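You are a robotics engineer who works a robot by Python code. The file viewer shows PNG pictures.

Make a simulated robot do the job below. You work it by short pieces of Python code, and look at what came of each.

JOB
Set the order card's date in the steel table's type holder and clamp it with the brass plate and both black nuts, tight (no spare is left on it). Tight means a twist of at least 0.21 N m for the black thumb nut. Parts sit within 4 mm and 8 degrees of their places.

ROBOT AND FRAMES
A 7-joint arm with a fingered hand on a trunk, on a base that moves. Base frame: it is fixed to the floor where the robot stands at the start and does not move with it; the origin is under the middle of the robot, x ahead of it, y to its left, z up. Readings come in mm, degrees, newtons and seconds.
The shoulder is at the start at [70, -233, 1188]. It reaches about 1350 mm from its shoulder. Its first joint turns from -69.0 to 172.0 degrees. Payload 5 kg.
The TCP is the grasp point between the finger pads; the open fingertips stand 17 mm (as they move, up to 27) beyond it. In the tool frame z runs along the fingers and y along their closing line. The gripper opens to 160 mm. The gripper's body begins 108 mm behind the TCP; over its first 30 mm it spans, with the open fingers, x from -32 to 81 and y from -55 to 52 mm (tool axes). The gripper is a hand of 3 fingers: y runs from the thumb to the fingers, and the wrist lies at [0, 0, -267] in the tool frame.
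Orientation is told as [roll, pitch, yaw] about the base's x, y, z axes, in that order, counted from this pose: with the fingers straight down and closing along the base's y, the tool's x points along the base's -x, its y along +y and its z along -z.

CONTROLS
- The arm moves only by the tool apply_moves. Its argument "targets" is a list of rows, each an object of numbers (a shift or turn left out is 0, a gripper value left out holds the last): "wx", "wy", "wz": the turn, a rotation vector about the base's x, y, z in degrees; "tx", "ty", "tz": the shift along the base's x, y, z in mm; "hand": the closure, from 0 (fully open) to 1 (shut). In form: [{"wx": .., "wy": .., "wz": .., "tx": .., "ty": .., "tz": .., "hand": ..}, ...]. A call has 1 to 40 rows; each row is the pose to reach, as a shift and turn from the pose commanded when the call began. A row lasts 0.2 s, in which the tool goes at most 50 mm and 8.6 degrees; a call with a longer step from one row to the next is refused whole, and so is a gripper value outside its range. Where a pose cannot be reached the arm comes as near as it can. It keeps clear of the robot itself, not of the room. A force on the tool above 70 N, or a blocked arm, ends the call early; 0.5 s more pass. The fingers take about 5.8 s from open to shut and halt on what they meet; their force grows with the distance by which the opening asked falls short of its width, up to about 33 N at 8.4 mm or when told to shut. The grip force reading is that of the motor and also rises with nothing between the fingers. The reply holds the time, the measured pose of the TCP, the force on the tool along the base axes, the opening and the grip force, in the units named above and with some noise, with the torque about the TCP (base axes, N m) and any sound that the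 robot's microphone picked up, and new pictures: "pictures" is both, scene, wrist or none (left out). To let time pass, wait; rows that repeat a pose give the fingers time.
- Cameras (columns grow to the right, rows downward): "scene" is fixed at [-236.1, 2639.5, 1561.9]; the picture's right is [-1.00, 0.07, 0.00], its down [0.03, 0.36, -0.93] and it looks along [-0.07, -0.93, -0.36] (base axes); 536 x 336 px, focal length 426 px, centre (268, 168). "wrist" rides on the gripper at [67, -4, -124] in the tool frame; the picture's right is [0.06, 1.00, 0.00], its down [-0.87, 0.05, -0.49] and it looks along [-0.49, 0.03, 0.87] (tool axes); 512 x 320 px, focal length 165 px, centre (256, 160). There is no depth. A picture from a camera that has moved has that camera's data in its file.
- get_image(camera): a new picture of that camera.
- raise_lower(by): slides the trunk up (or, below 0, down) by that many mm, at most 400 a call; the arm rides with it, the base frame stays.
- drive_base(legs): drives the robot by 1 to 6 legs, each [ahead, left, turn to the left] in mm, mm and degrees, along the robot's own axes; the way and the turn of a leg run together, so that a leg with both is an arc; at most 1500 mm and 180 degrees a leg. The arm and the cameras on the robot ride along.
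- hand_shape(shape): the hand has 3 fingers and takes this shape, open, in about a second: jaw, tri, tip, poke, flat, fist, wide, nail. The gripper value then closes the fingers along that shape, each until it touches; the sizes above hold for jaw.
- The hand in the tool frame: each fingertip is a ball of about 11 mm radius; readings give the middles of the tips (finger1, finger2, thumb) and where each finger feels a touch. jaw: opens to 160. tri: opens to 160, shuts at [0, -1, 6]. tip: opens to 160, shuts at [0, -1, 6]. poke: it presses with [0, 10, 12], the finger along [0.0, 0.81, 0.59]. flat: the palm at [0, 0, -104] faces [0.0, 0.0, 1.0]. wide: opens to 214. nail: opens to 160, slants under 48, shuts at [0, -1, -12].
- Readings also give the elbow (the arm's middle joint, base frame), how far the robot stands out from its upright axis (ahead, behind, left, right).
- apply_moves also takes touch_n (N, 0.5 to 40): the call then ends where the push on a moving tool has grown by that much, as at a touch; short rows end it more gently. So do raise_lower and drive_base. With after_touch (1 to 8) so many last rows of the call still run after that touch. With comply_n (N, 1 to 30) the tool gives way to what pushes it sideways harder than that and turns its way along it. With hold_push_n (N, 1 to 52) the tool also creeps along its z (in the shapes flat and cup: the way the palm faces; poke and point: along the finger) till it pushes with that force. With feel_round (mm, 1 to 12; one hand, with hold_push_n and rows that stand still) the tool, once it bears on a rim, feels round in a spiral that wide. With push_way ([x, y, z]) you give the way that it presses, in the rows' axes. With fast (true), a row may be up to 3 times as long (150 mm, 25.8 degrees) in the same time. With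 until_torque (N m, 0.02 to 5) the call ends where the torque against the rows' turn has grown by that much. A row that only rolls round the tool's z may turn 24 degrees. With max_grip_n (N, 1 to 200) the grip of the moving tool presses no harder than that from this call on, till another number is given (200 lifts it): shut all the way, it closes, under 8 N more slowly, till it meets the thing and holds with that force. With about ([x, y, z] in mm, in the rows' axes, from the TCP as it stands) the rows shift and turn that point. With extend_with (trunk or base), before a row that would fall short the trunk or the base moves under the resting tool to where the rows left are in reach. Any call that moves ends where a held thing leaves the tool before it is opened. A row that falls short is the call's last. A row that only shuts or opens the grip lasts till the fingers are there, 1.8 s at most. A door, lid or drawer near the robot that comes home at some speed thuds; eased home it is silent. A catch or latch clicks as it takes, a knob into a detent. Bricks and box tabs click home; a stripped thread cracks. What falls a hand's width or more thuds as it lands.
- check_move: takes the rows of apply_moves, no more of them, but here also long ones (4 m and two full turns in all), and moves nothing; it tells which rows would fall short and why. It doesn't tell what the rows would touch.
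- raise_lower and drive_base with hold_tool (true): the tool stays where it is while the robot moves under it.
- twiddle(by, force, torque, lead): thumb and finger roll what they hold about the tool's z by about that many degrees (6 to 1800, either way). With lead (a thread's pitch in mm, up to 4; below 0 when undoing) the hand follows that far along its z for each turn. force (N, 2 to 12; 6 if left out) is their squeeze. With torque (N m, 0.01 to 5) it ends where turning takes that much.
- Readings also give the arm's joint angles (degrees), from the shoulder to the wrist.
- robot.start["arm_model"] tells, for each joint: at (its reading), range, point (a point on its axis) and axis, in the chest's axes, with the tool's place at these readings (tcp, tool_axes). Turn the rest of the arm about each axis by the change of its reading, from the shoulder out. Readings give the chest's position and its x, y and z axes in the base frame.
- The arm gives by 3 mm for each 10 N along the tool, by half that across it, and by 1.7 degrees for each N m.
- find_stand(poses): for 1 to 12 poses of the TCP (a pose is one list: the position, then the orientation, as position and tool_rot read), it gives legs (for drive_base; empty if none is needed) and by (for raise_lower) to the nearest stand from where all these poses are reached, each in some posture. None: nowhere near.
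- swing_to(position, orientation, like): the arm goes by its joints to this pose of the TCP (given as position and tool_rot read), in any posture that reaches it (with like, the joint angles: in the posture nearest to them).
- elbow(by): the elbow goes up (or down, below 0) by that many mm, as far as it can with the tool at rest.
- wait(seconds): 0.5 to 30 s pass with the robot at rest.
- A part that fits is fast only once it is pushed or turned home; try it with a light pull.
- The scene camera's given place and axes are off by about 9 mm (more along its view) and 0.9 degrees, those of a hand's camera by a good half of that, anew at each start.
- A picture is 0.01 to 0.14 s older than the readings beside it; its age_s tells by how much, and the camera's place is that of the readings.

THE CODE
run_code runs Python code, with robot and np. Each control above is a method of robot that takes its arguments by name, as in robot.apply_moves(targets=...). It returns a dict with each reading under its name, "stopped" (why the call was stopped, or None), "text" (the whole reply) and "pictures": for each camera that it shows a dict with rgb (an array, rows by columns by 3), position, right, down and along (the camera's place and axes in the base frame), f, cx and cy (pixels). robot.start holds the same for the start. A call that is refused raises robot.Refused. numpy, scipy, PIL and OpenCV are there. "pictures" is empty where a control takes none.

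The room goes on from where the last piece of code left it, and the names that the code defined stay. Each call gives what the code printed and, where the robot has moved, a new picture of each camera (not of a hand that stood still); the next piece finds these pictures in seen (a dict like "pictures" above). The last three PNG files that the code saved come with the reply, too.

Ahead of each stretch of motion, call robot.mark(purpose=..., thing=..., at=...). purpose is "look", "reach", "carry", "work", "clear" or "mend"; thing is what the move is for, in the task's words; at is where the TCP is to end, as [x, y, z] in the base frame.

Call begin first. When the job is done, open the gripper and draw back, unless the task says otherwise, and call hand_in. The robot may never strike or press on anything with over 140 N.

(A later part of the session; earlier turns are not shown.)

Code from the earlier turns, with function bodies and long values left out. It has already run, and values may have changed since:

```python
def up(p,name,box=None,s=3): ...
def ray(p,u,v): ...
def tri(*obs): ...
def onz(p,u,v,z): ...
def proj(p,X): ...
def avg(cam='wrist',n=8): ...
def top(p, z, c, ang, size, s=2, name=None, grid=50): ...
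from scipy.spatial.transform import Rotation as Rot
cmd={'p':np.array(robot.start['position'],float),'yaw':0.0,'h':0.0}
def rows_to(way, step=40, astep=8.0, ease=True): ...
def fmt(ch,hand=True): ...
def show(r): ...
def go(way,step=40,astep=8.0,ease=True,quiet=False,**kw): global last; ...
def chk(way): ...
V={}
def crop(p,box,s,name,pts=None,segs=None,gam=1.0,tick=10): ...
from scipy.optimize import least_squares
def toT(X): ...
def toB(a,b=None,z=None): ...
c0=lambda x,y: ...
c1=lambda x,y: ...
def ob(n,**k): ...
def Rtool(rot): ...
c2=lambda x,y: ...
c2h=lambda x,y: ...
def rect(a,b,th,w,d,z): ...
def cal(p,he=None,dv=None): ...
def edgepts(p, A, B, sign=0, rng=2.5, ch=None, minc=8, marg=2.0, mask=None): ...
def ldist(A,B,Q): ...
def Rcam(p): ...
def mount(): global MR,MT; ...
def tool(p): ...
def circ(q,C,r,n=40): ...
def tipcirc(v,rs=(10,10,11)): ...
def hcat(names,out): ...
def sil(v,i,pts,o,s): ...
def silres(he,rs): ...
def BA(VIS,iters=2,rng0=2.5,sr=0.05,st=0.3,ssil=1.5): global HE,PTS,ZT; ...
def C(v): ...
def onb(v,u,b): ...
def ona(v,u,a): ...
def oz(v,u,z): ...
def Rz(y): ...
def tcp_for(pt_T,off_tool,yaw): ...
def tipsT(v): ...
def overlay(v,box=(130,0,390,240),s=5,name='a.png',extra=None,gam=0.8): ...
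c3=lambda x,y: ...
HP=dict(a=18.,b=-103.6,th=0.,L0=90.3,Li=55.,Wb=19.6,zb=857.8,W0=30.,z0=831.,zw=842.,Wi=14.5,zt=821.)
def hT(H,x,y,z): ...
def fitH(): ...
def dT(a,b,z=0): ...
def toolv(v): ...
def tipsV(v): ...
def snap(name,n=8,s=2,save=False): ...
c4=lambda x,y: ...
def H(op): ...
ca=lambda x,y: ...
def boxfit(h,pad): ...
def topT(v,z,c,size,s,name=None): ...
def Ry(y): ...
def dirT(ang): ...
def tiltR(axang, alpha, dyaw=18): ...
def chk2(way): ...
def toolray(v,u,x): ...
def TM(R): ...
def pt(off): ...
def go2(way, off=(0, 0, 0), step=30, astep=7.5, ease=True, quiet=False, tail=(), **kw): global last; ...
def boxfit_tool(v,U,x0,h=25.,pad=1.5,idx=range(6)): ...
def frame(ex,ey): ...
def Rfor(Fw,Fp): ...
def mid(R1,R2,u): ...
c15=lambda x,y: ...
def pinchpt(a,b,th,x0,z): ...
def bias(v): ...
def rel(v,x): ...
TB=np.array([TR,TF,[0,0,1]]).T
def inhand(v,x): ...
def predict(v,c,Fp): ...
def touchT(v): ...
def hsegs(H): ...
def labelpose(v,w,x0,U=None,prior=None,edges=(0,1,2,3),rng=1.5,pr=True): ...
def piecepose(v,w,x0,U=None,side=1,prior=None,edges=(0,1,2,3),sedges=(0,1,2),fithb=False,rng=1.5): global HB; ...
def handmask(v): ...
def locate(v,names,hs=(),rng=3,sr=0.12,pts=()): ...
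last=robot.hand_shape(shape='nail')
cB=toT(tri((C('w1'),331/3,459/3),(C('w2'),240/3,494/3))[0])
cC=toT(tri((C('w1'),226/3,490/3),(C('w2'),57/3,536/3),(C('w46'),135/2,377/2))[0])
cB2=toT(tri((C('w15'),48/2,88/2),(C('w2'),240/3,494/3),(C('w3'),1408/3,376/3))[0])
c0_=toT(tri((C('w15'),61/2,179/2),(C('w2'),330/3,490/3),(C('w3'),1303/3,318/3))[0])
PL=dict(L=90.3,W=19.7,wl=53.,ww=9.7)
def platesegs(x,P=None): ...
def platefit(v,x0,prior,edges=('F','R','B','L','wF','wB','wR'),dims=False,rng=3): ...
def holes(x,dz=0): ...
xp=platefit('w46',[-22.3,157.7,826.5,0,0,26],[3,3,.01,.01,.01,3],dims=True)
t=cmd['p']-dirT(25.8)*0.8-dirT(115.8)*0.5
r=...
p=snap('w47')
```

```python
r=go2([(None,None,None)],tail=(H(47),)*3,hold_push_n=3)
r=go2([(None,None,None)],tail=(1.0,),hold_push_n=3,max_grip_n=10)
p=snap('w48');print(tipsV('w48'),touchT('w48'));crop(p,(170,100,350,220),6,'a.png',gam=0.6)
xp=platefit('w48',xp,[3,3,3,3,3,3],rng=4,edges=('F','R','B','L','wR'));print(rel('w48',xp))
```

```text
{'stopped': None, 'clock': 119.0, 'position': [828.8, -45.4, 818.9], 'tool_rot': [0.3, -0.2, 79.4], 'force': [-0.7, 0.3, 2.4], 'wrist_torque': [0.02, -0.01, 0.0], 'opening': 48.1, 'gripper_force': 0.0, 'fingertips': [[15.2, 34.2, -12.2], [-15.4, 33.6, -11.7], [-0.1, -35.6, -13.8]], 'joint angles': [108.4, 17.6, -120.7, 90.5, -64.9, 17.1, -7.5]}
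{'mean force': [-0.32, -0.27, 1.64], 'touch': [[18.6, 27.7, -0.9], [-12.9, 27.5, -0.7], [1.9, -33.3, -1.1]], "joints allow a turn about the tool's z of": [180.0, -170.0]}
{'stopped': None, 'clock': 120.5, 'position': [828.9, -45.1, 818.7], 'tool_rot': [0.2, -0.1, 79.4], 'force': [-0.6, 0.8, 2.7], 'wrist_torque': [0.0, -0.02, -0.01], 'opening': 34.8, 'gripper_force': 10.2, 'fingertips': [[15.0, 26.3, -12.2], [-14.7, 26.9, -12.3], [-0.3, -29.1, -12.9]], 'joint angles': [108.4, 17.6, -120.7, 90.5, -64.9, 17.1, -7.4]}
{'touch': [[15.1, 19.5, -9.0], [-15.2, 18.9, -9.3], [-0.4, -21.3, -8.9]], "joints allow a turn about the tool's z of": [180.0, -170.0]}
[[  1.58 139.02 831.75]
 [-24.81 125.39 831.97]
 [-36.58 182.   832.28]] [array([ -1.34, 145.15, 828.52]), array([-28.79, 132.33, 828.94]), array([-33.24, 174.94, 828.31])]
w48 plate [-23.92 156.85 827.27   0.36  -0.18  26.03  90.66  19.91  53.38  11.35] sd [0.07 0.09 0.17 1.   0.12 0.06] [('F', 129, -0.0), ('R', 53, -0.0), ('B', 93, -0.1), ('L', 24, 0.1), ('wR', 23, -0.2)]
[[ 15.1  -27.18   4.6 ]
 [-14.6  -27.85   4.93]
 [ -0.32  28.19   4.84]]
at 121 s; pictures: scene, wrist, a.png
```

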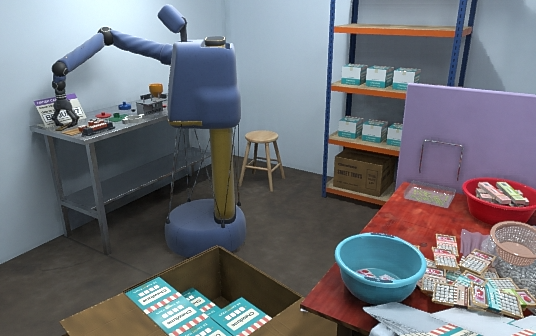

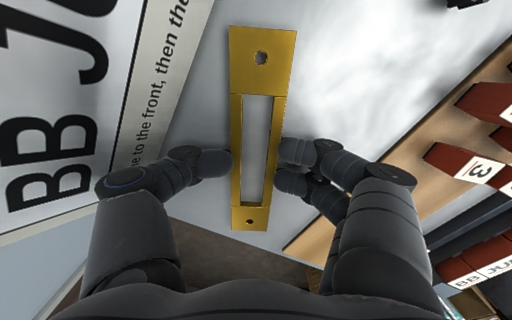

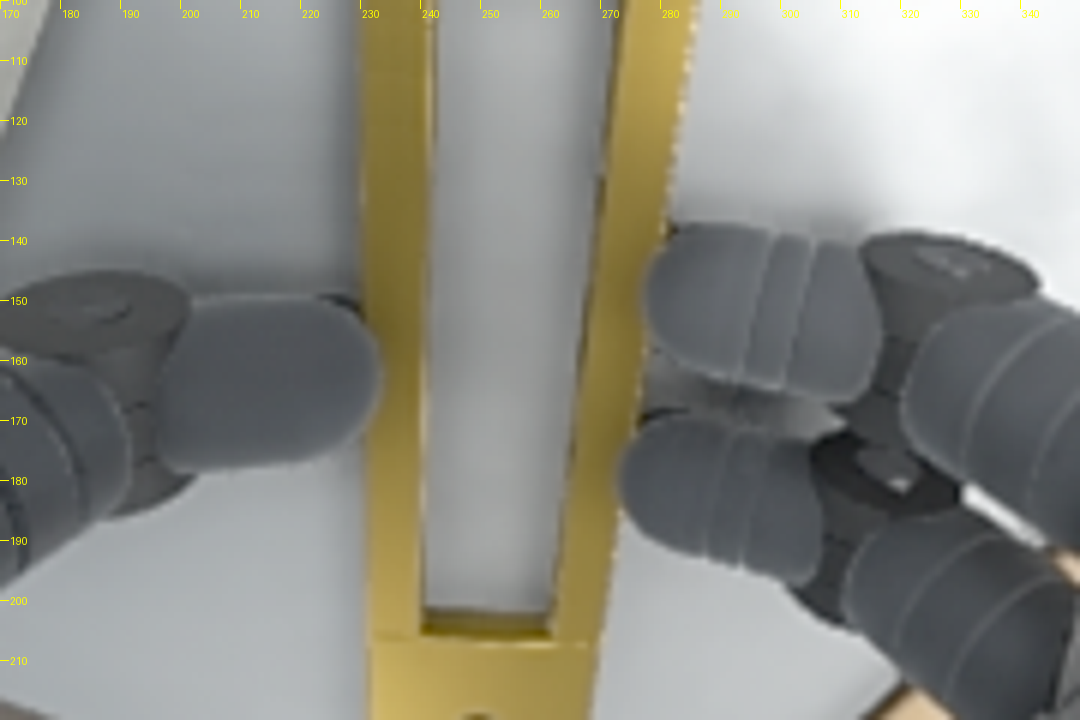

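```python
robot.mark(purpose='carry',thing='brass plate',at=toB(18.4,-104,857).tolist())
c,Fp=inhand('w48',xp)
r=go2([(cmd['p']+[0,0,8],None,1.0)],step=3,max_grip_n=18)
p=snap('w49');xp=platefit('w49',predict('w49',c,Fp),[3,3,3,3,3,3],rng=3,edges=('F','R','B','L','wR'));print(rel('w49',xp),inhand('w49',xp)[0])
last=robot.wait(seconds=1.5);show(last)
p=snap('w50');xp=platefit('w50',xp,[3,3,3,3,3,3],rng=3,edges=('F','R','B','L','wR'));print(rel('w50',xp),inhand('w50',xp)[0])
crop(p,(170,100,350,240),6,'a.png',gam=0.6)
```

```text
{'stopped': None, 'clock': 121.8, 'position': [829.4, -46.2, 825.3], 'tool_rot': [0.3, -0.1, 79.4], 'force': [-0.9, -0.1, -2.8], 'wrist_torque': [0.04, -0.03, 0.04], 'opening': 29.7, 'gripper_force': 17.9, 'fingertips': [[15.8, 26.8, -12.3], [-14.6, 26.2, -11.6], [-0.3, -27.9, -12.1]], 'joint angles': [108.8, 17.8, -120.4, 90.7, -65.2, 17.4, -7.5]}
{'touch': [[15.3, 18.8, -1.8], [-15.1, 19.1, -2.6], [-0.6, -20.5, -1.1]], "joints allow a turn about the tool's z of": [180.0, -170.0]}
w49 plate [-22.73 157.62 827.72  -0.32  -0.34  26.    90.66  19.91  53.38  11.35] sd [0.07 0.08 0.17 0.96 0.13 0.05] [('F', 129, -0.0), ('R', 51, -0.1), ('B', 101, -0.0), ('L', 24, 0.0), ('wR', 21, -0.2)]
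[[ 16.28 -27.88   9.04]
 [-14.13 -27.33   8.6 ]
 [  0.08  26.79   9.07]] [-0.35 -1.09 -3.07]
{'stopped': None, 'clock': 123.3, 'position': [829.5, -46.1, 825.4], 'tool_rot': [0.2, -0.1, 79.4], 'force': [0.5, 0.4, -2.9], 'wrist_torque': [0.01, 0.02, 0.0], 'opening': 29.6, 'gripper_force': 17.8, 'fingertips': [[15.8, 26.8, -12.3], [-14.6, 26.2, -11.6], [-0.3, -27.9, -12.1]], 'joint angles': [108.8, 17.8, -120.4, 90.7, -65.2, 17.4, -7.5]}
{'mean force': [-0.02, 0.15, -3.29], 'touch': [[14.8, 19.3, -1.4], [-15.6, 18.7, -1.9], [0.4, -20.7, -1.5]]}
w50 plate [-22.88 157.67 827.76  -0.3   -0.31  26.01  90.66  19.91  53.38  11.35] sd [0.07 0.08 0.17 0.95 0.13 0.05] [('F', 128, -0.0), ('R', 51, -0.1), ('B', 103, -0.0), ('L', 24, 0.1), ('wR', 22, -0.2)]
[[ 16.26 -27.9    9.11]
 [-14.15 -27.35   8.66]
 [  0.07  26.77   9.11]] [-0.34 -1.12 -3.02]
at 123 s; pictures: scene, wrist, a.png
```

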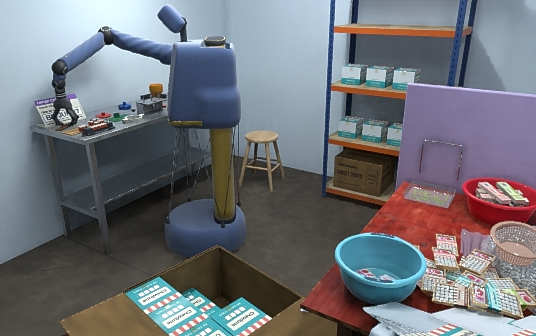

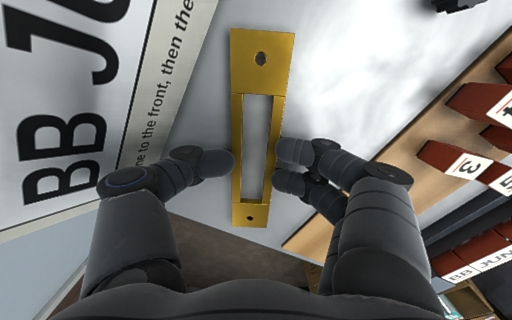

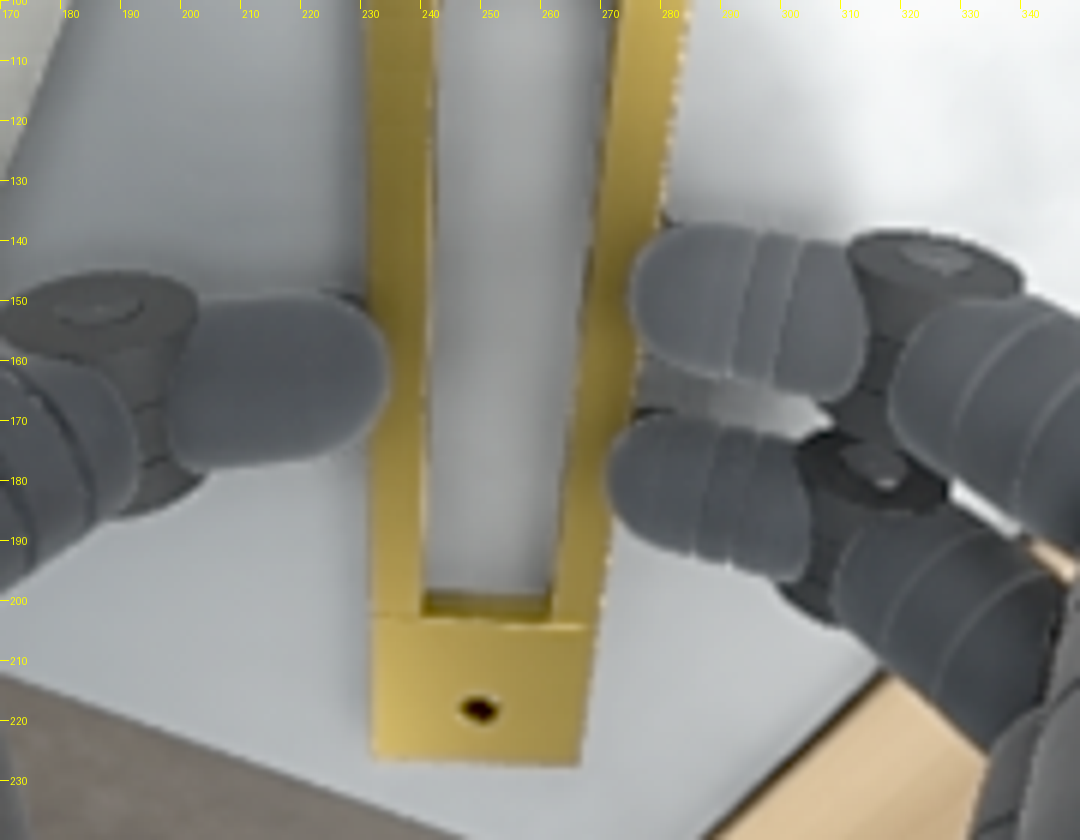

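```python
robot.mark(purpose='mend',thing='brass plate',at=[cmd['p'][0],cmd['p'][1],820.5])
t=cmd['p'].copy();t[2]=822.5
r=go2([(t,None,1.0)],step=3,quiet=True);t=t.copy();t[2]=820.0
r=go2([(t,None,1.0)],step=1,tail=(1.0,),max_grip_n=3)
p=snap('w51');xp=platefit('w51',xp,[3,3,3,3,3,3],rng=3,edges=('F','R','B','L','wR'));print(inhand('w51',xp)[0])
```

```text
{'stopped': None, 'clock': 125.2, 'position': [830.0, -45.0, 822.2], 'tool_rot': [0.3, -0.2, 79.4], 'force': [-3.0, -1.5, 8.2], 'wrist_torque': [-0.01, 0.11, -0.04], 'opening': 31.9, 'gripper_force': 3.1, 'fingertips': [[15.8, 26.8, -12.3], [-14.6, 26.2, -11.6], [-0.1, -29.2, -12.5]], 'joint angles': [108.5, 17.7, -120.4, 90.3, -65.2, 17.4, -7.6]}
{'touch': [[14.4, 19.0, -4.7], [-14.7, 18.6, -3.4], [0.6, -20.2, -2.1]], "joints allow a turn about the tool's z of": [180.0, -170.0]}
w51 plate [-24.4  157.69 826.67   0.3   -0.15  25.9   90.66  19.91  53.38  11.35] sd [0.07 0.08 0.17 1.05 0.13 0.05] [('F', 127, 0.1), ('R', 51, -0.1), ('B', 119, 0.1), ('L', 22, -0.0), ('wR', 22, -0.2)]
[-0.24 -0.97 -4.02]
at 125 s; pictures: scene, wrist
```

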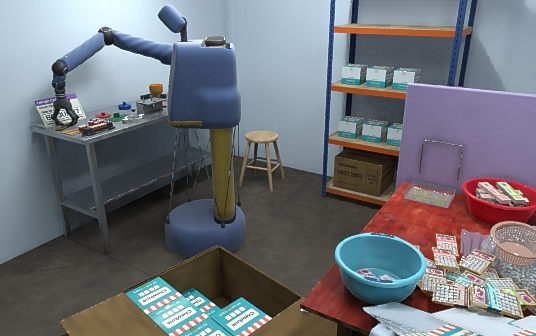

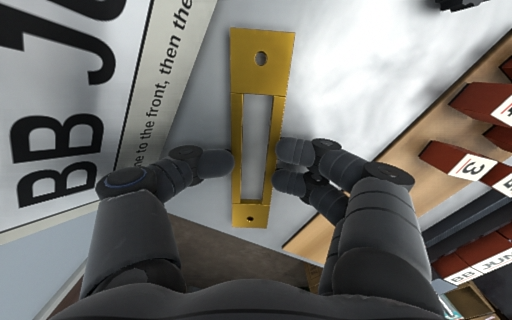

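```python
r=go2([(None,None,None)],tail=(1.0,1.0,1.0),max_grip_n=30)
robot.mark(purpose='carry',thing='brass plate',at=toB(18.4,-104,862).tolist())
r=go2([(cmd['p']+[0,0,14],None,1.0)],step=4)
c,Fp=inhand('w51',xp)
p=snap('w52');xp=platefit('w52',predict('w52',c,Fp),[3,3,3,3,3,3],rng=3,edges=('F','R','B','L','wR'));print(rel('w52',xp),inhand('w52',xp)[0])
```

```text
{'stopped': None, 'clock': 126.0, 'position': [830.2, -45.0, 822.1], 'tool_rot': [0.2, -0.2, 79.4], 'force': [-2.5, -2.7, 9.2], 'wrist_torque': [0.01, 0.05, 0.03], 'opening': 31.4, 'gripper_force': 29.9, 'fingertips': [[15.8, 26.8, -12.3], [-14.6, 26.2, -11.6], [0.5, -28.7, -12.8]], 'joint angles': [108.5, 17.7, -120.5, 90.3, -65.1, 17.3, -7.6]}
{'mean force': [-2.35, -1.93, 9.09], 'touch': [[14.9, 19.3, -3.0], [-15.3, 20.3, -2.6], [0.6, -19.4, -2.2]], "joints allow a turn about the tool's z of": [180.0, -170.0]}
{'stopped': None, 'clock': 127.4, 'position': [828.3, -46.2, 833.1], 'tool_rot': [0.2, -0.2, 79.4], 'force': [-0.9, 0.3, -2.4], 'wrist_torque': [-0.06, 0.0, 0.0], 'opening': 28.0, 'gripper_force': 30.0, 'fingertips': [[14.9, 24.5, -11.2], [-15.4, 24.5, -10.6], [-0.2, -28.5, -12.5]], 'joint angles': [109.2, 17.9, -120.0, 90.8, -65.8, 17.7, -7.5]}
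{'touch': [[14.9, 18.9, -1.6], [-15.4, 19.2, -2.0], [0.2, -21.1, -0.7]], "joints allow a turn about the tool's z of": [180.0, -170.0]}
w52 plate [-23.49 157.02 836.21  -0.54  -0.31  26.05  90.66  19.91  53.38  11.35] sd [0.07 0.08 0.17 1.04 0.14 0.05] [('F', 125, 0.0), ('R', 51, -0.1), ('B', 123, 0.0), ('L', 22, 0.0), ('wR', 20, -0.6)]
[[ 15.29 -26.02   7.84]
 [-15.02 -26.05   7.54]
 [  0.15  26.95   9.6 ]] [-0.28 -1.49 -3.06]
at 127 s; pictures: scene, wrist
```

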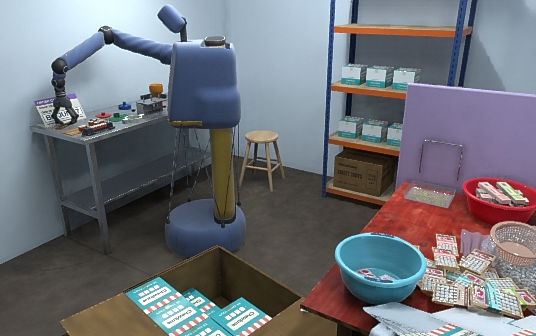

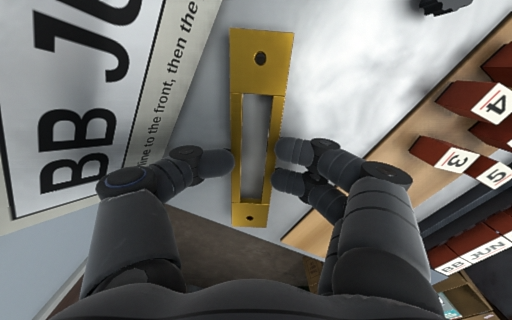

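```python
xp[3]=0;c,Fp=inhand('w52',xp);Rn=Rfor(TB,Fp);R0=cmd['R']
r=go2([(toB(-21,148,856),mid(R0,Rn,.15),1.0),(toB(-14,115,870),mid(R0,Rn,.55),1.0)],off=c,step=10)
PE=('F','R','B','L','wR')
p=snap('w53');xp=platefit('w53',predict('w53',c,Fp),[3,3,3,3,3,3],rng=2,edges=PE);print(rel('w53',xp),inhand('w53',xp)[0])
```

```text
{'stopped': None, 'clock': 129.3, 'position': [788.3, -27.5, 866.4], 'tool_rot': [0.4, -0.3, 64.8], 'force': [0.6, -0.1, -3.0], 'wrist_torque': [0.0, 0.01, 0.03], 'opening': 28.0, 'gripper_force': 29.7, 'fingertips': [[14.9, 24.5, -11.2], [-15.4, 24.5, -10.6], [-0.2, -28.5, -12.5]], 'joint angles': [110.5, 19.0, -115.9, 96.4, -68.9, 17.2, 11.3]}
{'touch': [[15.2, 18.7, -1.8], [-15.4, 18.7, -2.1], [-0.6, -21.0, -0.6]], "joints allow a turn about the tool's z of": [160.0, -190.0]}
w53 plate [-13.48 114.55 869.07  -0.4    0.05  11.59  90.66  19.91  53.38  11.35] sd [0.06 0.07 0.16 0.93 0.13 0.05] [('F', 121, -0.0), ('R', 50, -0.0), ('B', 141, -0.0), ('L', 25, 0.0), ('wR', 22, 0.0)]
[[ 15.12 -25.98   8.29]
 [-15.18 -25.98   7.82]
 [  0.03  27.02   9.55]] [-0.19 -1.49 -2.89]
at 129 s; pictures: scene, wrist
```

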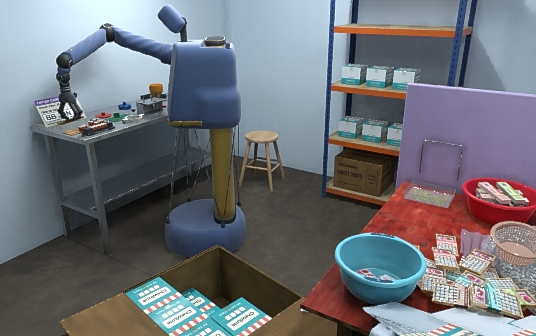

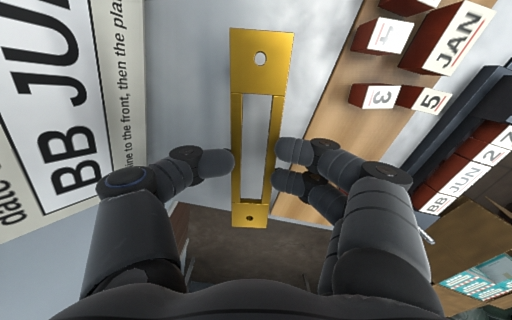

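```python
sR=toT(tri((C('w42'),190+418/6,30+157/6),(C('w37'),180+965/6,10+131/6),(C('w29'),378.5,19.5),(C('w7'),590/3,325/3),(C('w1'),*c1(1011,384)))[0]);print('stud R',sR,PTS['studLtop'])
r=go2([(toB(-4,40,880),Rn,1.0),(toB(12,-50,897),Rn,1.0),(toB(16.5,-102.7,896),Rn,1.0)],off=c,step=13)
p=snap('w54');PS=['beR','be2R','bFR','bBR','btB','btF'];locate('w54',['4'],[],rng=2.5)
xp=platefit('w54',predict('w54',c,Fp),[3,3,3,3,3,3],rng=2,edges=PE);print(inhand('w54',xp)[0],holes(xp))
S=hsegs(HP);crop(p,(190,10,330,240),5,'a.png',gam=0.7,pts=proj(C('w54'),toB(np.array([sR,PTS['studLtop'],PTS['screwR']]))),segs=[proj(C('w54'),S[n]) for n in PS])
```

```text
stud R [  93.25 -103.86  883.1 ] [ -56.74 -104.14  882.71]
{'stopped': None, 'clock': 133.5, 'position': [595.7, 78.9, 893.1], 'tool_rot': [0.3, -0.5, 53.4], 'force': [-1.3, 0.8, -2.2], 'wrist_torque': [0.01, -0.01, -0.01], 'opening': 28.5, 'gripper_force': 29.7, 'fingertips': [[14.9, 24.5, -11.2], [-15.4, 24.5, -10.6], [-0.2, -28.5, -12.5]], 'joint angles': [111.0, 14.0, -105.6, 117.3, -71.2, 13.1, 49.2]}
{'touch': [[15.5, 18.9, -1.6], [-14.8, 19.1, -2.1], [-0.3, -20.5, -0.7]], "joints allow a turn about the tool's z of": [120.0, -230.0]}
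w54 dv [-0.    0.04  0.01  0.26 -0.24  0.94] tcp T [  17.46 -105.29  892.23] vs cmd [ 0.71 -1.08 -0.72] [('4', 20, 0.1), ('4', 21, -0.0), ('4', 20, 0.1), ('4', 20, -0.0)]
w54 plate [  16.62 -103.46  896.85   -0.56   -1.12    0.26   90.66   19.91   53.38   11.35] sd [0.08 0.08 0.18 0.94 0.15 0.05] [('F', 125, 0.0), ('R', 51, -0.1), ('B', 126, 0.1), ('L', 25, -0.1), ('wR', 8, -1.0)]
[-0.88 -1.8  -4.63] [[ -58.36 -103.8   895.38]
 [  91.61 -103.12  898.32]]
at 134 s; pictures: scene, wrist, a.png
```

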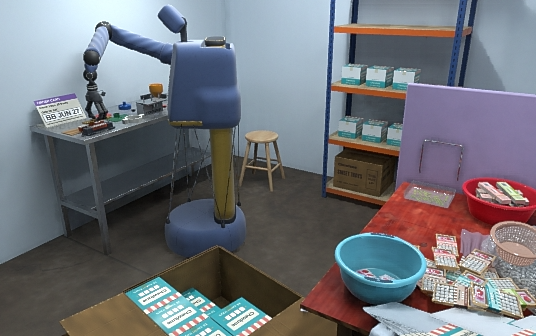

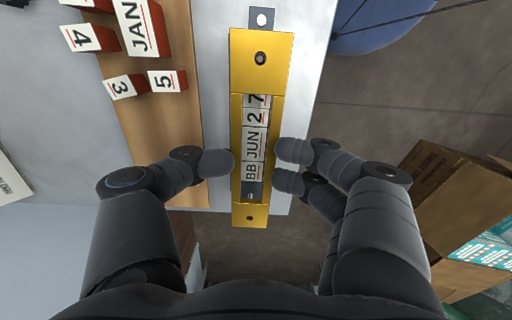

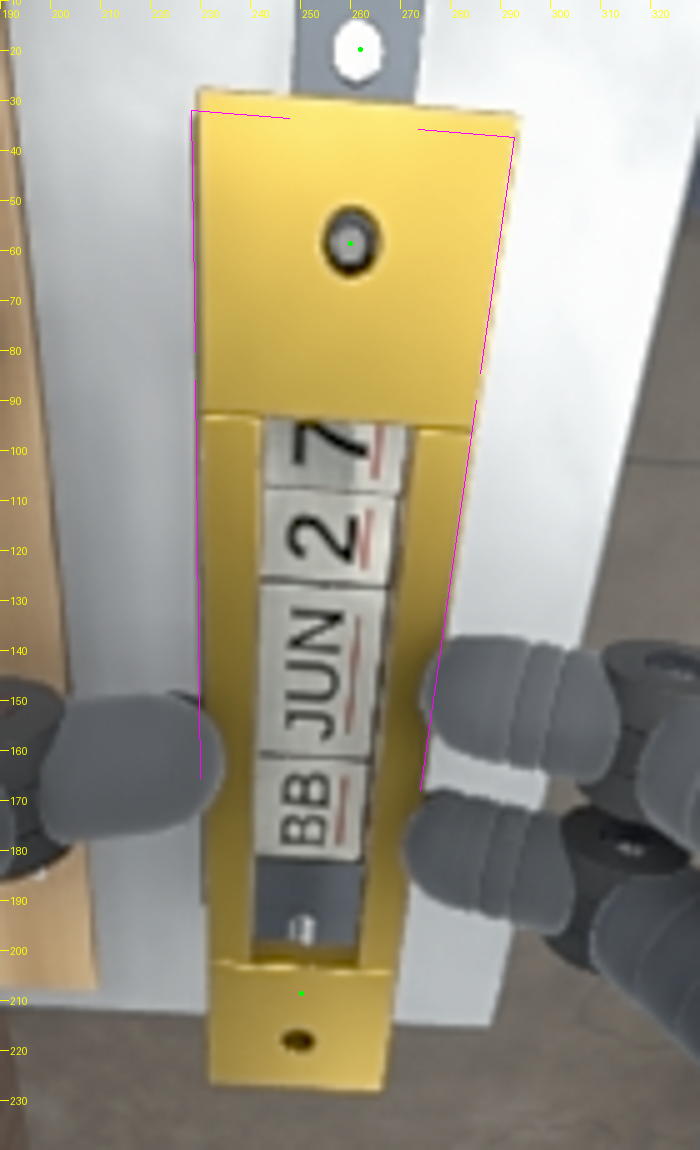

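```python
def blob(v,u,r,sign=1,ch=(.3,.59,.11)):
    g=V[v]['rgb']@np.array(ch)*sign;u=np.array(u,float);yy,xx=np.mgrid[:320,:512]+.5
    for i in range(4):
        m=np.hypot(xx-u[0],yy-u[1])<r;lo,hi=np.percentile(g[m],15),np.percentile(g[m],95);w=np.clip((g[m]-lo)/(hi-lo)-.3,0,.5);u=np.array([w@xx[m],w@yy[m]])/w.sum()
    return u
us=blob('w54',(260,58.7),4.5);usc=blob('w54',(261.5,20),9);hl=blob('w54',(249.6,218),4.5,-1);hr=blob('w54',(260.3,58.2),9,-1,(1,0,-1));print(us,usc,hl,hr,blob('w53',(249.6,218),4.5,-1),blob('w53',(260.3,58.2),9,-1,(1,0,-1)))
locate('w54',['4'],[],pts=[([93.3,-104,883],us),([125.6,-104,825.5],usc)])
print(oz('w54',hl,894),oz('w54',hr,895.5),oz('w54',blob('w54',(250.3,195.5),4.5),863),holes(predict('w54',c,Fp)))
```

```text
[259.91  58.87] [261.56  20.02] [249.71 218.12] [260.26  58.4 ] [249.71 218.21] [260.22  58.74]
w54 dv [-0.01  0.05 -0.03  0.52 -0.22  0.69] tcp T [  17.58 -105.58  892.46] vs cmd [ 0.83 -1.38 -0.48] [('4', 20, 0.2), ('4', 21, 0.0), ('4', 20, 0.2), ('4', 20, -0.0)]
[ -59.75 -104.4   894.  ] [  93.17 -103.92  895.5 ] [ -55.49 -105.1   863.  ] [[ -57.68 -104.29  895.44]
 [  92.32 -103.85  895.59]]
at 134 s; pictures: none, as the robot has not moved
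```

```python
r=go2([(cmd['p']+dT(0.2,0,-14),None,1.0)],step=2,touch_n=4,ease=False)
p=snap('w55');print(np.array(r['force'])@TB,blob('w55',(260,58.7),4.5),blob('w55',(249.6,218),4.5,-1),toT(pt(c)))
crop(p,(225,25,300,100),7,'t1.png',gam=.7);crop(p,(215,165,290,240),7,'t2.png',gam=.7);hcat(['t1.png','t2.png'],'a.png')
```

```text
{'stopped': None, 'clock': 135.6, 'position': [595.8, 79.5, 877.3], 'tool_rot': [0.3, -0.4, 53.6], 'force': [0.2, -0.7, -3.5], 'wrist_torque': [-0.01, 0.01, 0.0], 'opening': 28.5, 'gripper_force': 30.3, 'fingertips': [[14.9, 24.5, -11.2], [-15.4, 24.5, -10.6], [-0.2, -28.5, -12.5]], 'joint angles': [109.9, 13.9, -106.2, 117.2, -70.9, 11.8, 49.1]}
{'touch': [[14.8, 19.5, -2.0], [-15.1, 18.6, -2.0], [-0.4, -21.1, -1.2]], "joints allow a turn about the tool's z of": [120.0, -230.0]}
[ 0.44  0.58 -3.5 ] [260.72  57.8 ] [249.43 218.17] [  16.7 -102.7  882. ]
at 136 s; pictures: scene, wrist, a.png
```

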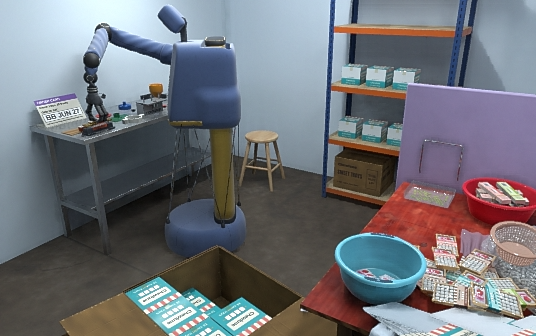

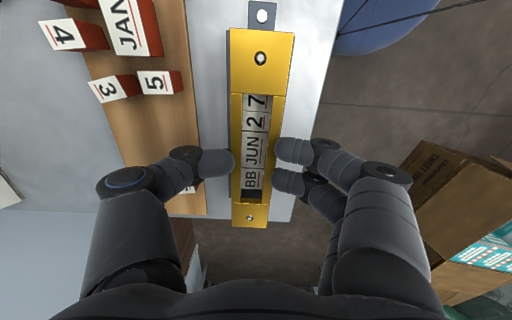

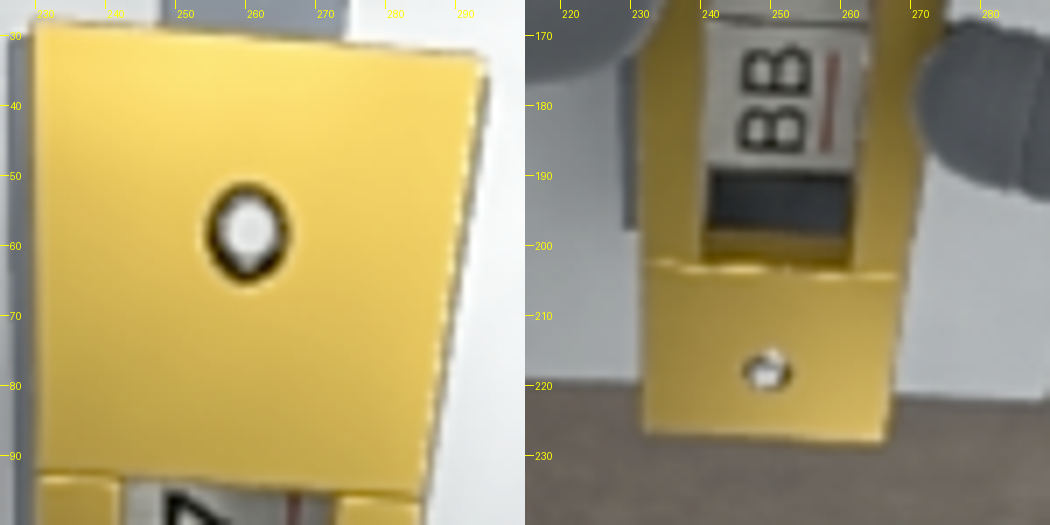

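```python
r=go2([(cmd['p']+dT(0.3,0,-17),None,1.0)],step=3,touch_n=5,ease=False)
p=snap('w56');locate('w56',['4'],[],rng=3);print(predict('w56',c,Fp))
if r['stopped'] is None or predict('w56',c,Fp)[2]<869:
    robot.mark(purpose='clear',thing='brass plate',at=(cmd['p']+[0,0,35]).tolist())
    r=go2([(None,None,None)],tail=(H(47),))
    p=snap('w57');locate('w57',['4'],[],rng=3)
    xp=platefit('w57',[18.4,-104,866,0,0,0],[3,3,3,3,3,3],rng=2,edges=PE)
crop(p,(190,10,330,240),4,'a.png',gam=.7)
crop(V['w29'],(25,35,90,95),8,'t1.png',gam=.5);crop(V['w23'],(0,120,65,180),8,'t2.png',gam=.5);crop(V['w15'],(418,57,448,87),16,'t3.png',gam=.5);hcat(['t1.png','t2.png','t3.png'],'b.png')
```

```text
{'stopped': "stopped in row 6: the force on the tool changed by as much as was asked; the commanded pose now lies on the row's line, as far along as the tool got", 'clock': 137.6, 'position': [595.3, 78.0, 863.7], 'tool_rot': [0.3, -0.4, 53.6], 'force': [0.1, -0.2, -1.7], 'wrist_torque': [-0.03, 0.02, 0.01], 'opening': 28.1, 'gripper_force': 29.6, 'fingertips': [[14.9, 24.5, -11.2], [-15.4, 24.5, -10.6], [-0.4, -28.2, -11.7]], 'joint angles': [109.2, 13.6, -107.2, 117.2, -70.1, 10.6, 49.1]}
{'touch': [[14.9, 19.0, -1.9], [-15.1, 18.9, -2.5], [-0.3, -21.1, -0.9]], "joints allow a turn about the tool's z of": [120.0, -230.0], 'stopped in row 6': "the force on the tool changed by as much as was asked; the commanded pose now lies on the row's line, as far along as the tool got"}
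w56 dv [ 0.01  0.03  0.02 -0.03 -0.83  0.4 ] tcp T [  18.84 -104.72  863.12] vs cmd [ 1.61 -0.52 -0.57] [('4', 26, 0.2), ('4', 27, -0.1), ('4', 27, 0.2), ('4', 25, -0.0)]
[  18.58 -103.21  866.17   -0.18   -0.01    0.22]
{'stopped': None, 'clock': 138.8, 'position': [595.3, 78.2, 863.5], 'tool_rot': [0.2, -0.5, 53.5], 'force': [-0.2, -0.3, 0.2], 'wrist_torque': [0.01, -0.01, -0.01], 'opening': 49.0, 'gripper_force': 0.0, 'fingertips': [[16.1, 33.6, -10.8], [-15.0, 33.5, -11.0], [-0.2, -36.0, -13.6]], 'joint angles': [109.1, 13.7, -107.2, 117.2, -70.1, 10.5, 49.1]}
{'mean force': [0.01, -0.35, -0.24], "joints allow a turn about the tool's z of": [120.0, -230.0]}
w57 dv [ 0.01  0.04  0.02 -0.13 -0.86  0.46] tcp T [  18.68 -104.75  862.91] vs cmd [ 1.45 -0.54 -0.77] [('4', 26, 0.2), ('4', 27, -0.0), ('4', 27, 0.2), ('4', 25, -0.0)]
w57 plate [  18.5  -103.31  866.4    -0.2     0.7     0.19   90.66   19.91   53.38   11.35] sd [0.07 0.07 0.16 1.01 0.13 0.05] [('F', 125, 0.1), ('R', 50, -0.1), ('B', 163, 0.0), ('L', 24, -0.1), ('wR', 20, -0.2)]
at 139 s; pictures: scene, wrist, a.png, b.png
```

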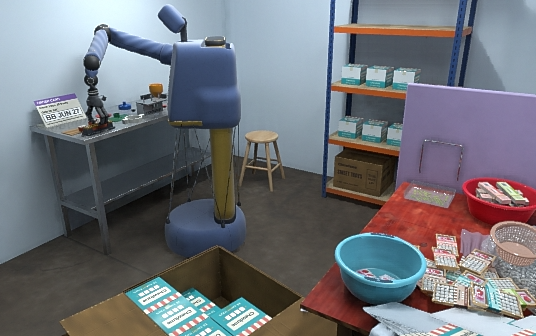

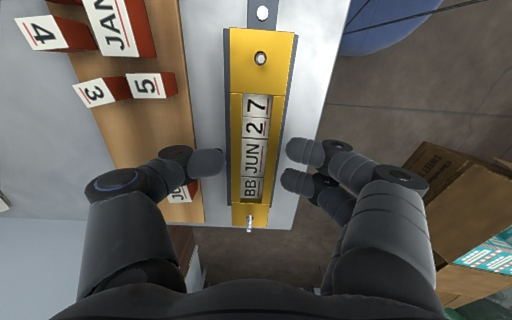

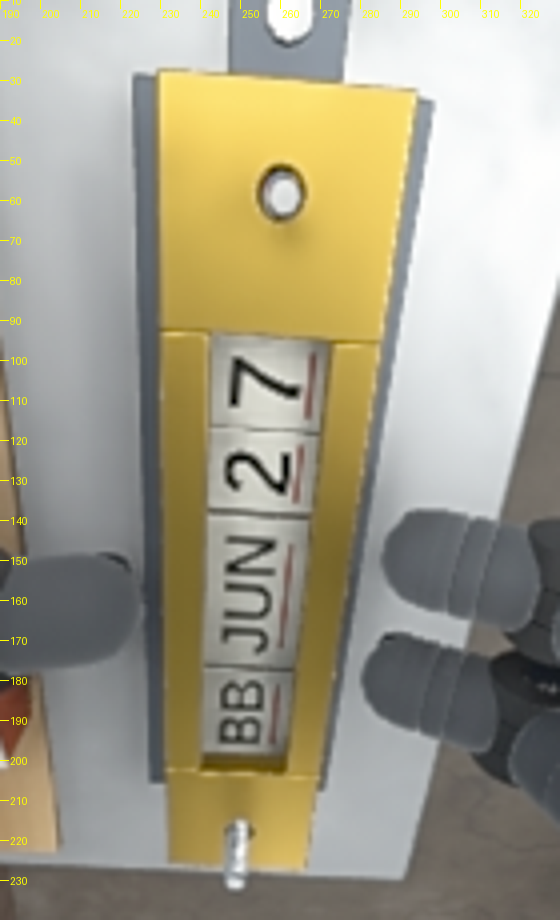

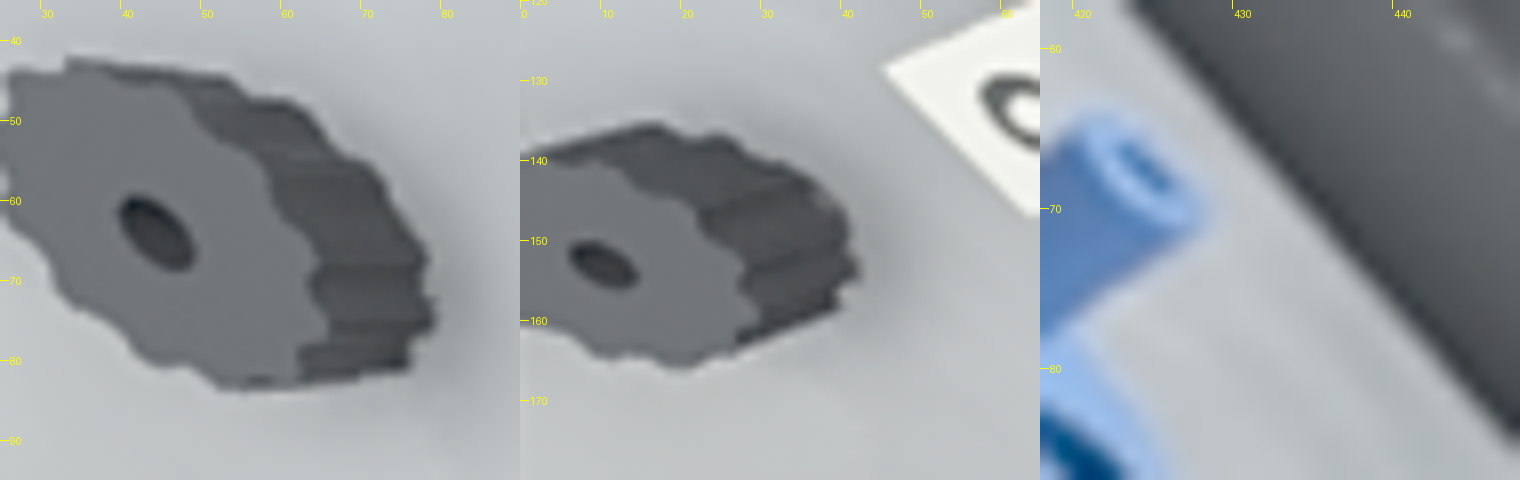

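```python
N1=toT(tri((C('w29'),25+157/8,35+233/8),(C('w23'),(604-520)/8,120+265/8),(C('w1'),460/3,40/3),(C('w4'),*c4(1217,1055)),(C('w20'),*blob('w20',(308.3,82.6),6,-1)))[0]);print(N1)
for v,u,ub in (('w29',(64.3,68.3),(78.7,67.3)),('w29',(66,77.5),(79.5,76)),('w23',(28,154.5),(41,149))):
    X=oz(v,u,N1[2]);print(X,np.linalg.norm(X-N1),onb(v,ub,X[1]))
topT('w20',N1[2],N1[:2],(60,60),10,'t1.png');topT('w14',N1[2],N1[:2],(60,60),10,'t2.png');crop(V['w15'],(418,117,448,147),20,'t3.png',gam=.5);hcat(['t1.png','t2.png','t3.png'],'b.png')
```

```text
[130.35 118.11 835.5 ]
[127.02 102.66 835.5 ] 15.804113388608673 [127.7  102.66 822.85]
[121.38 106.56 835.5 ] 14.629422408283915 [121.96 106.56 823.34]
[127.05 104.8  835.5 ] 13.71313239198101 [127.97 104.8  822.99]
at 139 s; pictures: b.png
```

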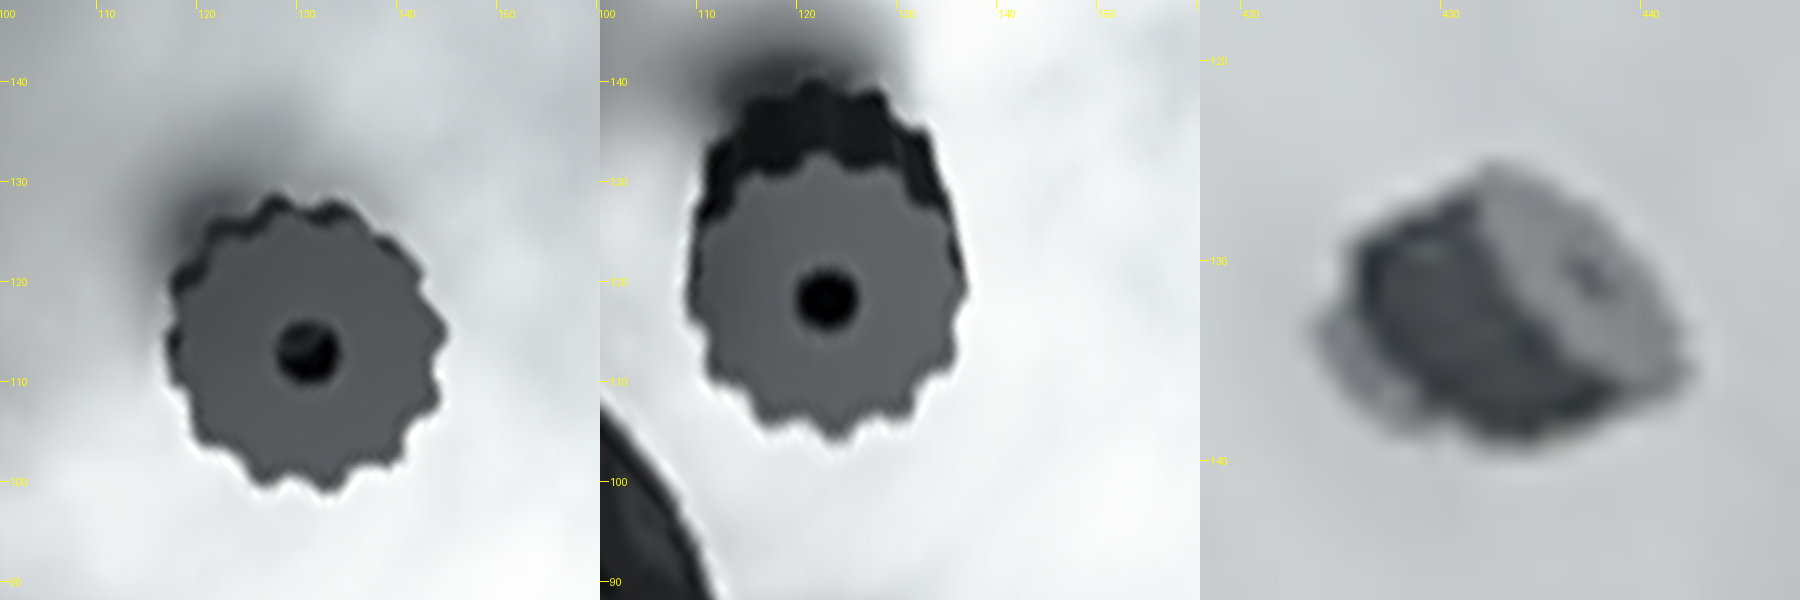

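```python
N1=toT(tri((C('w29'),25+157/8,35+233/8),(C('w23'),(604-520)/8,120+265/8),(C('w20'),*blob('w20',(308.3,82.6),6,-1)))[0]);print(N1)
mn=np.array([0,2.,-12.]);R0=cmd['R'];Rg=Ry(143.3)
robot.mark(purpose='reach',thing='black thumb nut',at=(toB(N1[0],N1[1],833)-TM(Rg)@mn).tolist())
r=go2([(pt(mn)+[0,0,22],None,None),(pt(mn)+dT(12,35,34),mid(R0,Rg,.15),None),(toB(N1[0]-10,N1[1]-25,890),mid(R0,Rg,.92),H(38)),(toB(N1[0],N1[1],858),Rg,H(34))],off=mn,step=26)
p=snap('w58');u=blob('w58',proj(C('w58'),toB(N1)),6,-1);n=oz('w58',u,838.5);print(u,n,tipsV('w58')-n)
crop(p,(190,90,330,210),7,'a.png',gam=.5,pts=[u])
```

```text
[132.42 113.17 837.7 ]
{'stopped': None, 'clock': 142.2, 'position': [701.4, -140.7, 846.6], 'tool_rot': [0.1, -0.2, 143.3], 'force': [-0.2, 0.3, -0.4], 'wrist_torque': [0.02, 0.0, 0.01], 'opening': 34.1, 'gripper_force': 0.1, 'fingertips': [[14.7, 28.0, -10.2], [-14.8, 28.1, -11.0], [0.0, -28.6, -12.8]], 'joint angles': [115.2, 31.0, -122.5, 113.3, -64.5, 12.4, -64.4]}
{"joints allow a turn about the tool's z of": [240.0, -110.0]}
[256.26 151.66] [130.77 112.69 838.5 ] [[ 27.28  13.21  18.36]
 [ 27.36 -16.29  19.29]
 [-29.33  -1.44  20.97]]
at 142 s; pictures: scene, wrist, a.png
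```

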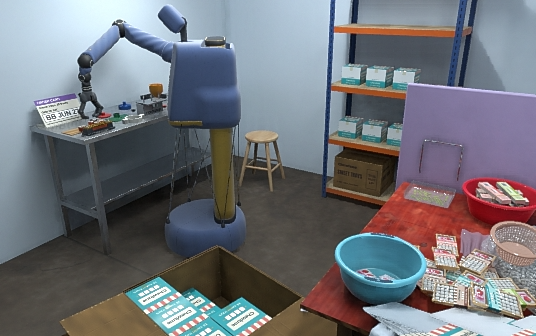

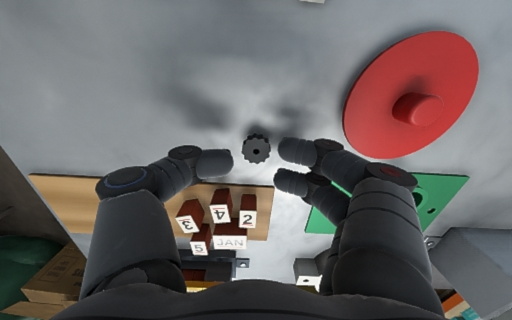

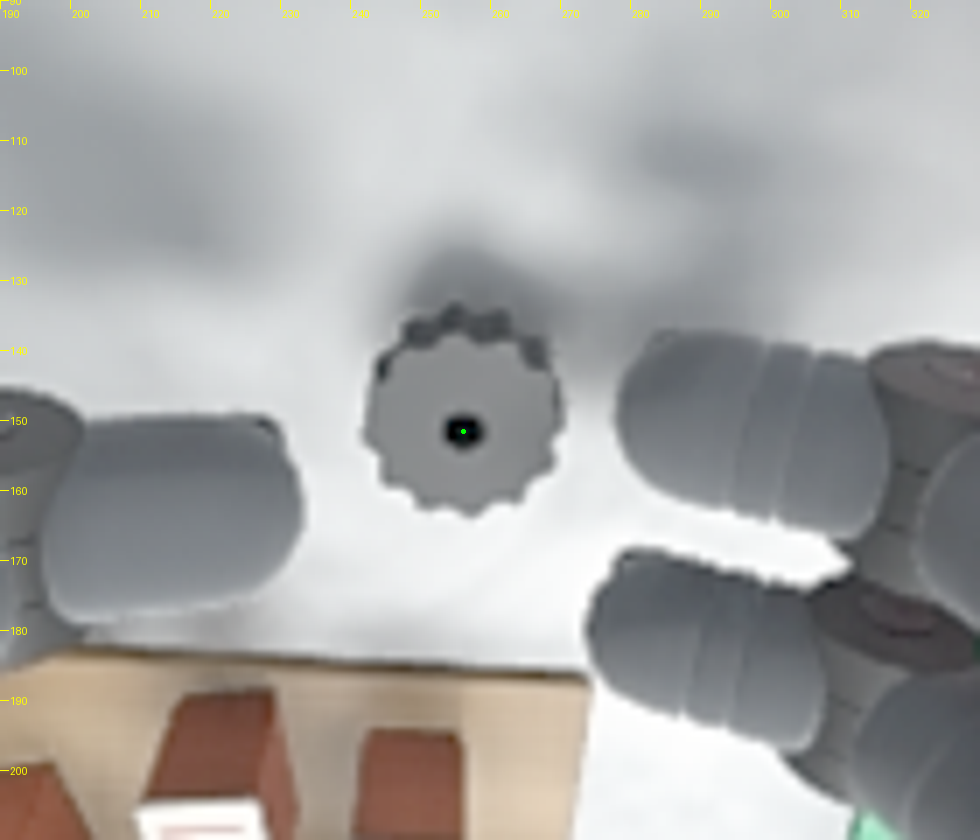

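```python
t=cmd['p']+dT(-1.2,1.4);t[2]=820.8
r=go2([(t+[0,0,12],None,None),(t,None,None)],step=6,touch_n=4)
r=go2([(None,None,None)],tail=(1.0,),max_grip_n=12)
p=snap('w59');u0=blob('w59',(256,166),7,-1);print(u0,oz('w59',u0,838.5),tipsV('w59'));crop(p,(220,125,295,200),8,'t1.png',gam=.5,pts=[u0])
robot.mark(purpose='carry',thing='black thumb nut',at=toB(93.3,-106,882).tolist())
r=go2([(cmd['p']+[0,0,14],None,1.0)],step=6)
p=snap('w60');u=blob('w60',u0,6,-1);print(u);crop(p,(220,125,295,200),8,'t2.png',gam=.5,pts=[u]);hcat(['t1.png','t2.png'],'a.png')
```

```text
{'stopped': None, 'clock': 143.7, 'position': [702.8, -142.5, 820.4], 'tool_rot': [0.1, -0.2, 143.2], 'force': [-0.4, -0.1, -0.7], 'wrist_torque': [-0.01, -0.02, 0.02], 'opening': 34.4, 'gripper_force': 0.0, 'fingertips': [[14.7, 28.0, -10.2], [-14.8, 28.1, -11.0], [0.0, -28.6, -12.8]], 'joint angles': [113.4, 30.4, -123.7, 112.6, -63.0, 10.5, -64.5]}
{"joints allow a turn about the tool's z of": [240.0, -110.0]}
{'stopped': None, 'clock': 145.4, 'position': [702.7, -142.3, 820.6], 'tool_rot': [0.0, -0.2, 143.2], 'force': [-0.9, 0.2, -0.2], 'wrist_torque': [0.01, 0.01, -0.02], 'opening': 15.4, 'gripper_force': 11.6, 'fingertips': [[14.8, 16.6, -11.5], [-15.6, 17.0, -12.4], [0.4, -21.6, -14.0]], 'joint angles': [113.5, 30.4, -123.7, 112.7, -63.0, 10.5, -64.5]}
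{'mean force': [-0.07, 0.06, -0.21], 'touch': [[8.4, 11.7, -11.7], [-8.8, 10.6, -11.8], [-0.1, -11.6, -13.9]], "joints allow a turn about the tool's z of": [240.0, -110.0]}
[256.74 167.92] [130.88 112.89 838.5 ] [[146.15 127.99 832.66]
 [146.48  97.59 833.68]
 [107.92 113.68 835.13]]
{'stopped': None, 'clock': 146.6, 'position': [704.4, -143.0, 834.1], 'tool_rot': [0.0, -0.2, 143.2], 'force': [-0.7, -0.9, -0.8], 'wrist_torque': [-0.02, 0.01, 0.01], 'opening': 14.9, 'gripper_force': 12.3, 'fingertips': [[14.8, 16.6, -11.5], [-15.6, 17.0, -12.4], [0.4, -21.6, -14.0]], 'joint angles': [114.4, 30.7, -123.2, 112.9, -63.7, 11.5, -64.6]}
{'touch': [[9.2, 11.2, -11.8], [-9.3, 10.6, -11.4], [-0.6, -11.2, -13.9]], "joints allow a turn about the tool's z of": [240.0, -110.0]}
[256.61 167.62]
at 147 s; pictures: scene, wrist, a.png
```

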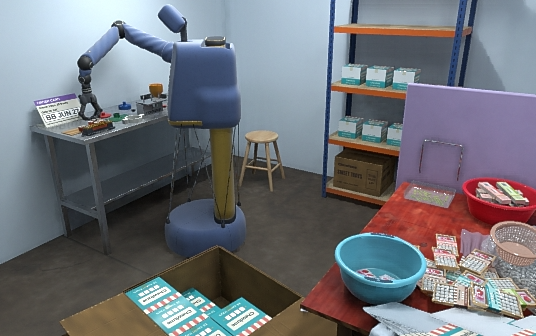

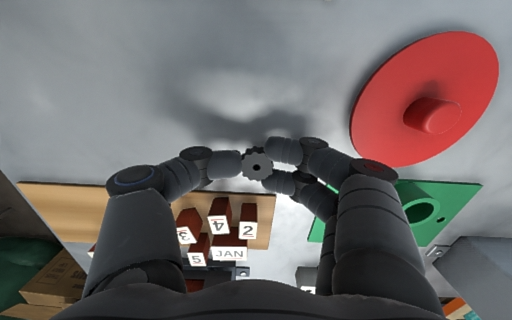

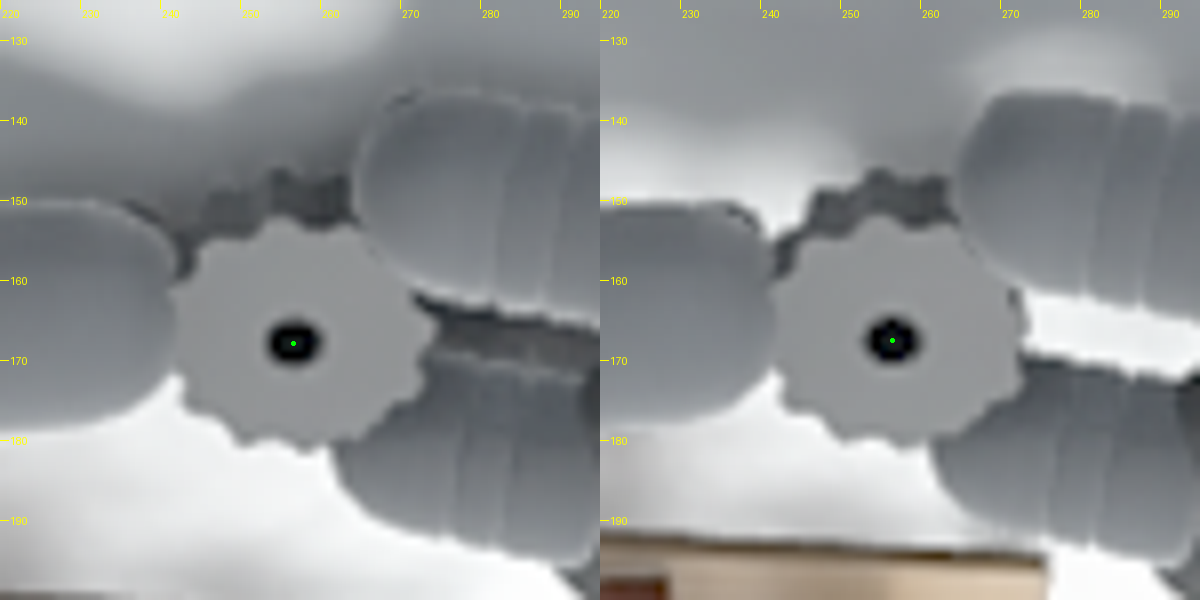

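```python
def toolz(v,u,z):
    o,R=toolv(v);a,d=ray(C(v),*u);a=R.T@(a-o);d=R.T@d;return a+d*(z-a[2])/d[2]
cn=toolz('w60',u,-17.6);print(cn)
R0=cmd['R'];Rn=Ry(250)
r=go2([(toB(128,100,880),mid(R0,Rn,.1),1.0),(toB(118,40,912),mid(R0,Rn,.45),1.0),(toB(95,-92,915),mid(R0,Rn,.97),1.0),(toB(93.3,-104,907),Rn,1.0)],off=cn,step=22,astep=8)
p=snap('w61',save=True)
crop(p,(190,20,350,220),6,'a.png',gam=.6,segs=[proj(C('w61'),s) for s in platesegs(xp).values()],pts=proj(C('w61'),toB(np.array([sR,PTS['studLtop'],PTS['screwR']]))))
```

```text
[  0.08   1.23 -17.6 ]
{'stopped': None, 'clock': 150.1, 'position': [547.1, 18.9, 889.6], 'tool_rot': [-0.1, 0.3, -110.1], 'force': [-0.7, -0.2, -0.5], 'wrist_torque': [0.0, 0.01, -0.01], 'opening': 14.9, 'gripper_force': 11.2, 'fingertips': [[14.8, 16.6, -11.5], [-15.6, 17.0, -12.4], [0.4, -21.6, -14.0]], 'joint angles': [122.3, 16.0, -118.1, 127.6, -57.0, 13.9, -141.9]}
{'touch': [[8.7, 10.8, -11.7], [-9.5, 10.9, -11.5], [-0.4, -10.8, -14.1]], "joints allow a turn about the tool's z of": [310.0, -30.0]}
at 150 s; pictures: scene, wrist, w.png, a.png
```

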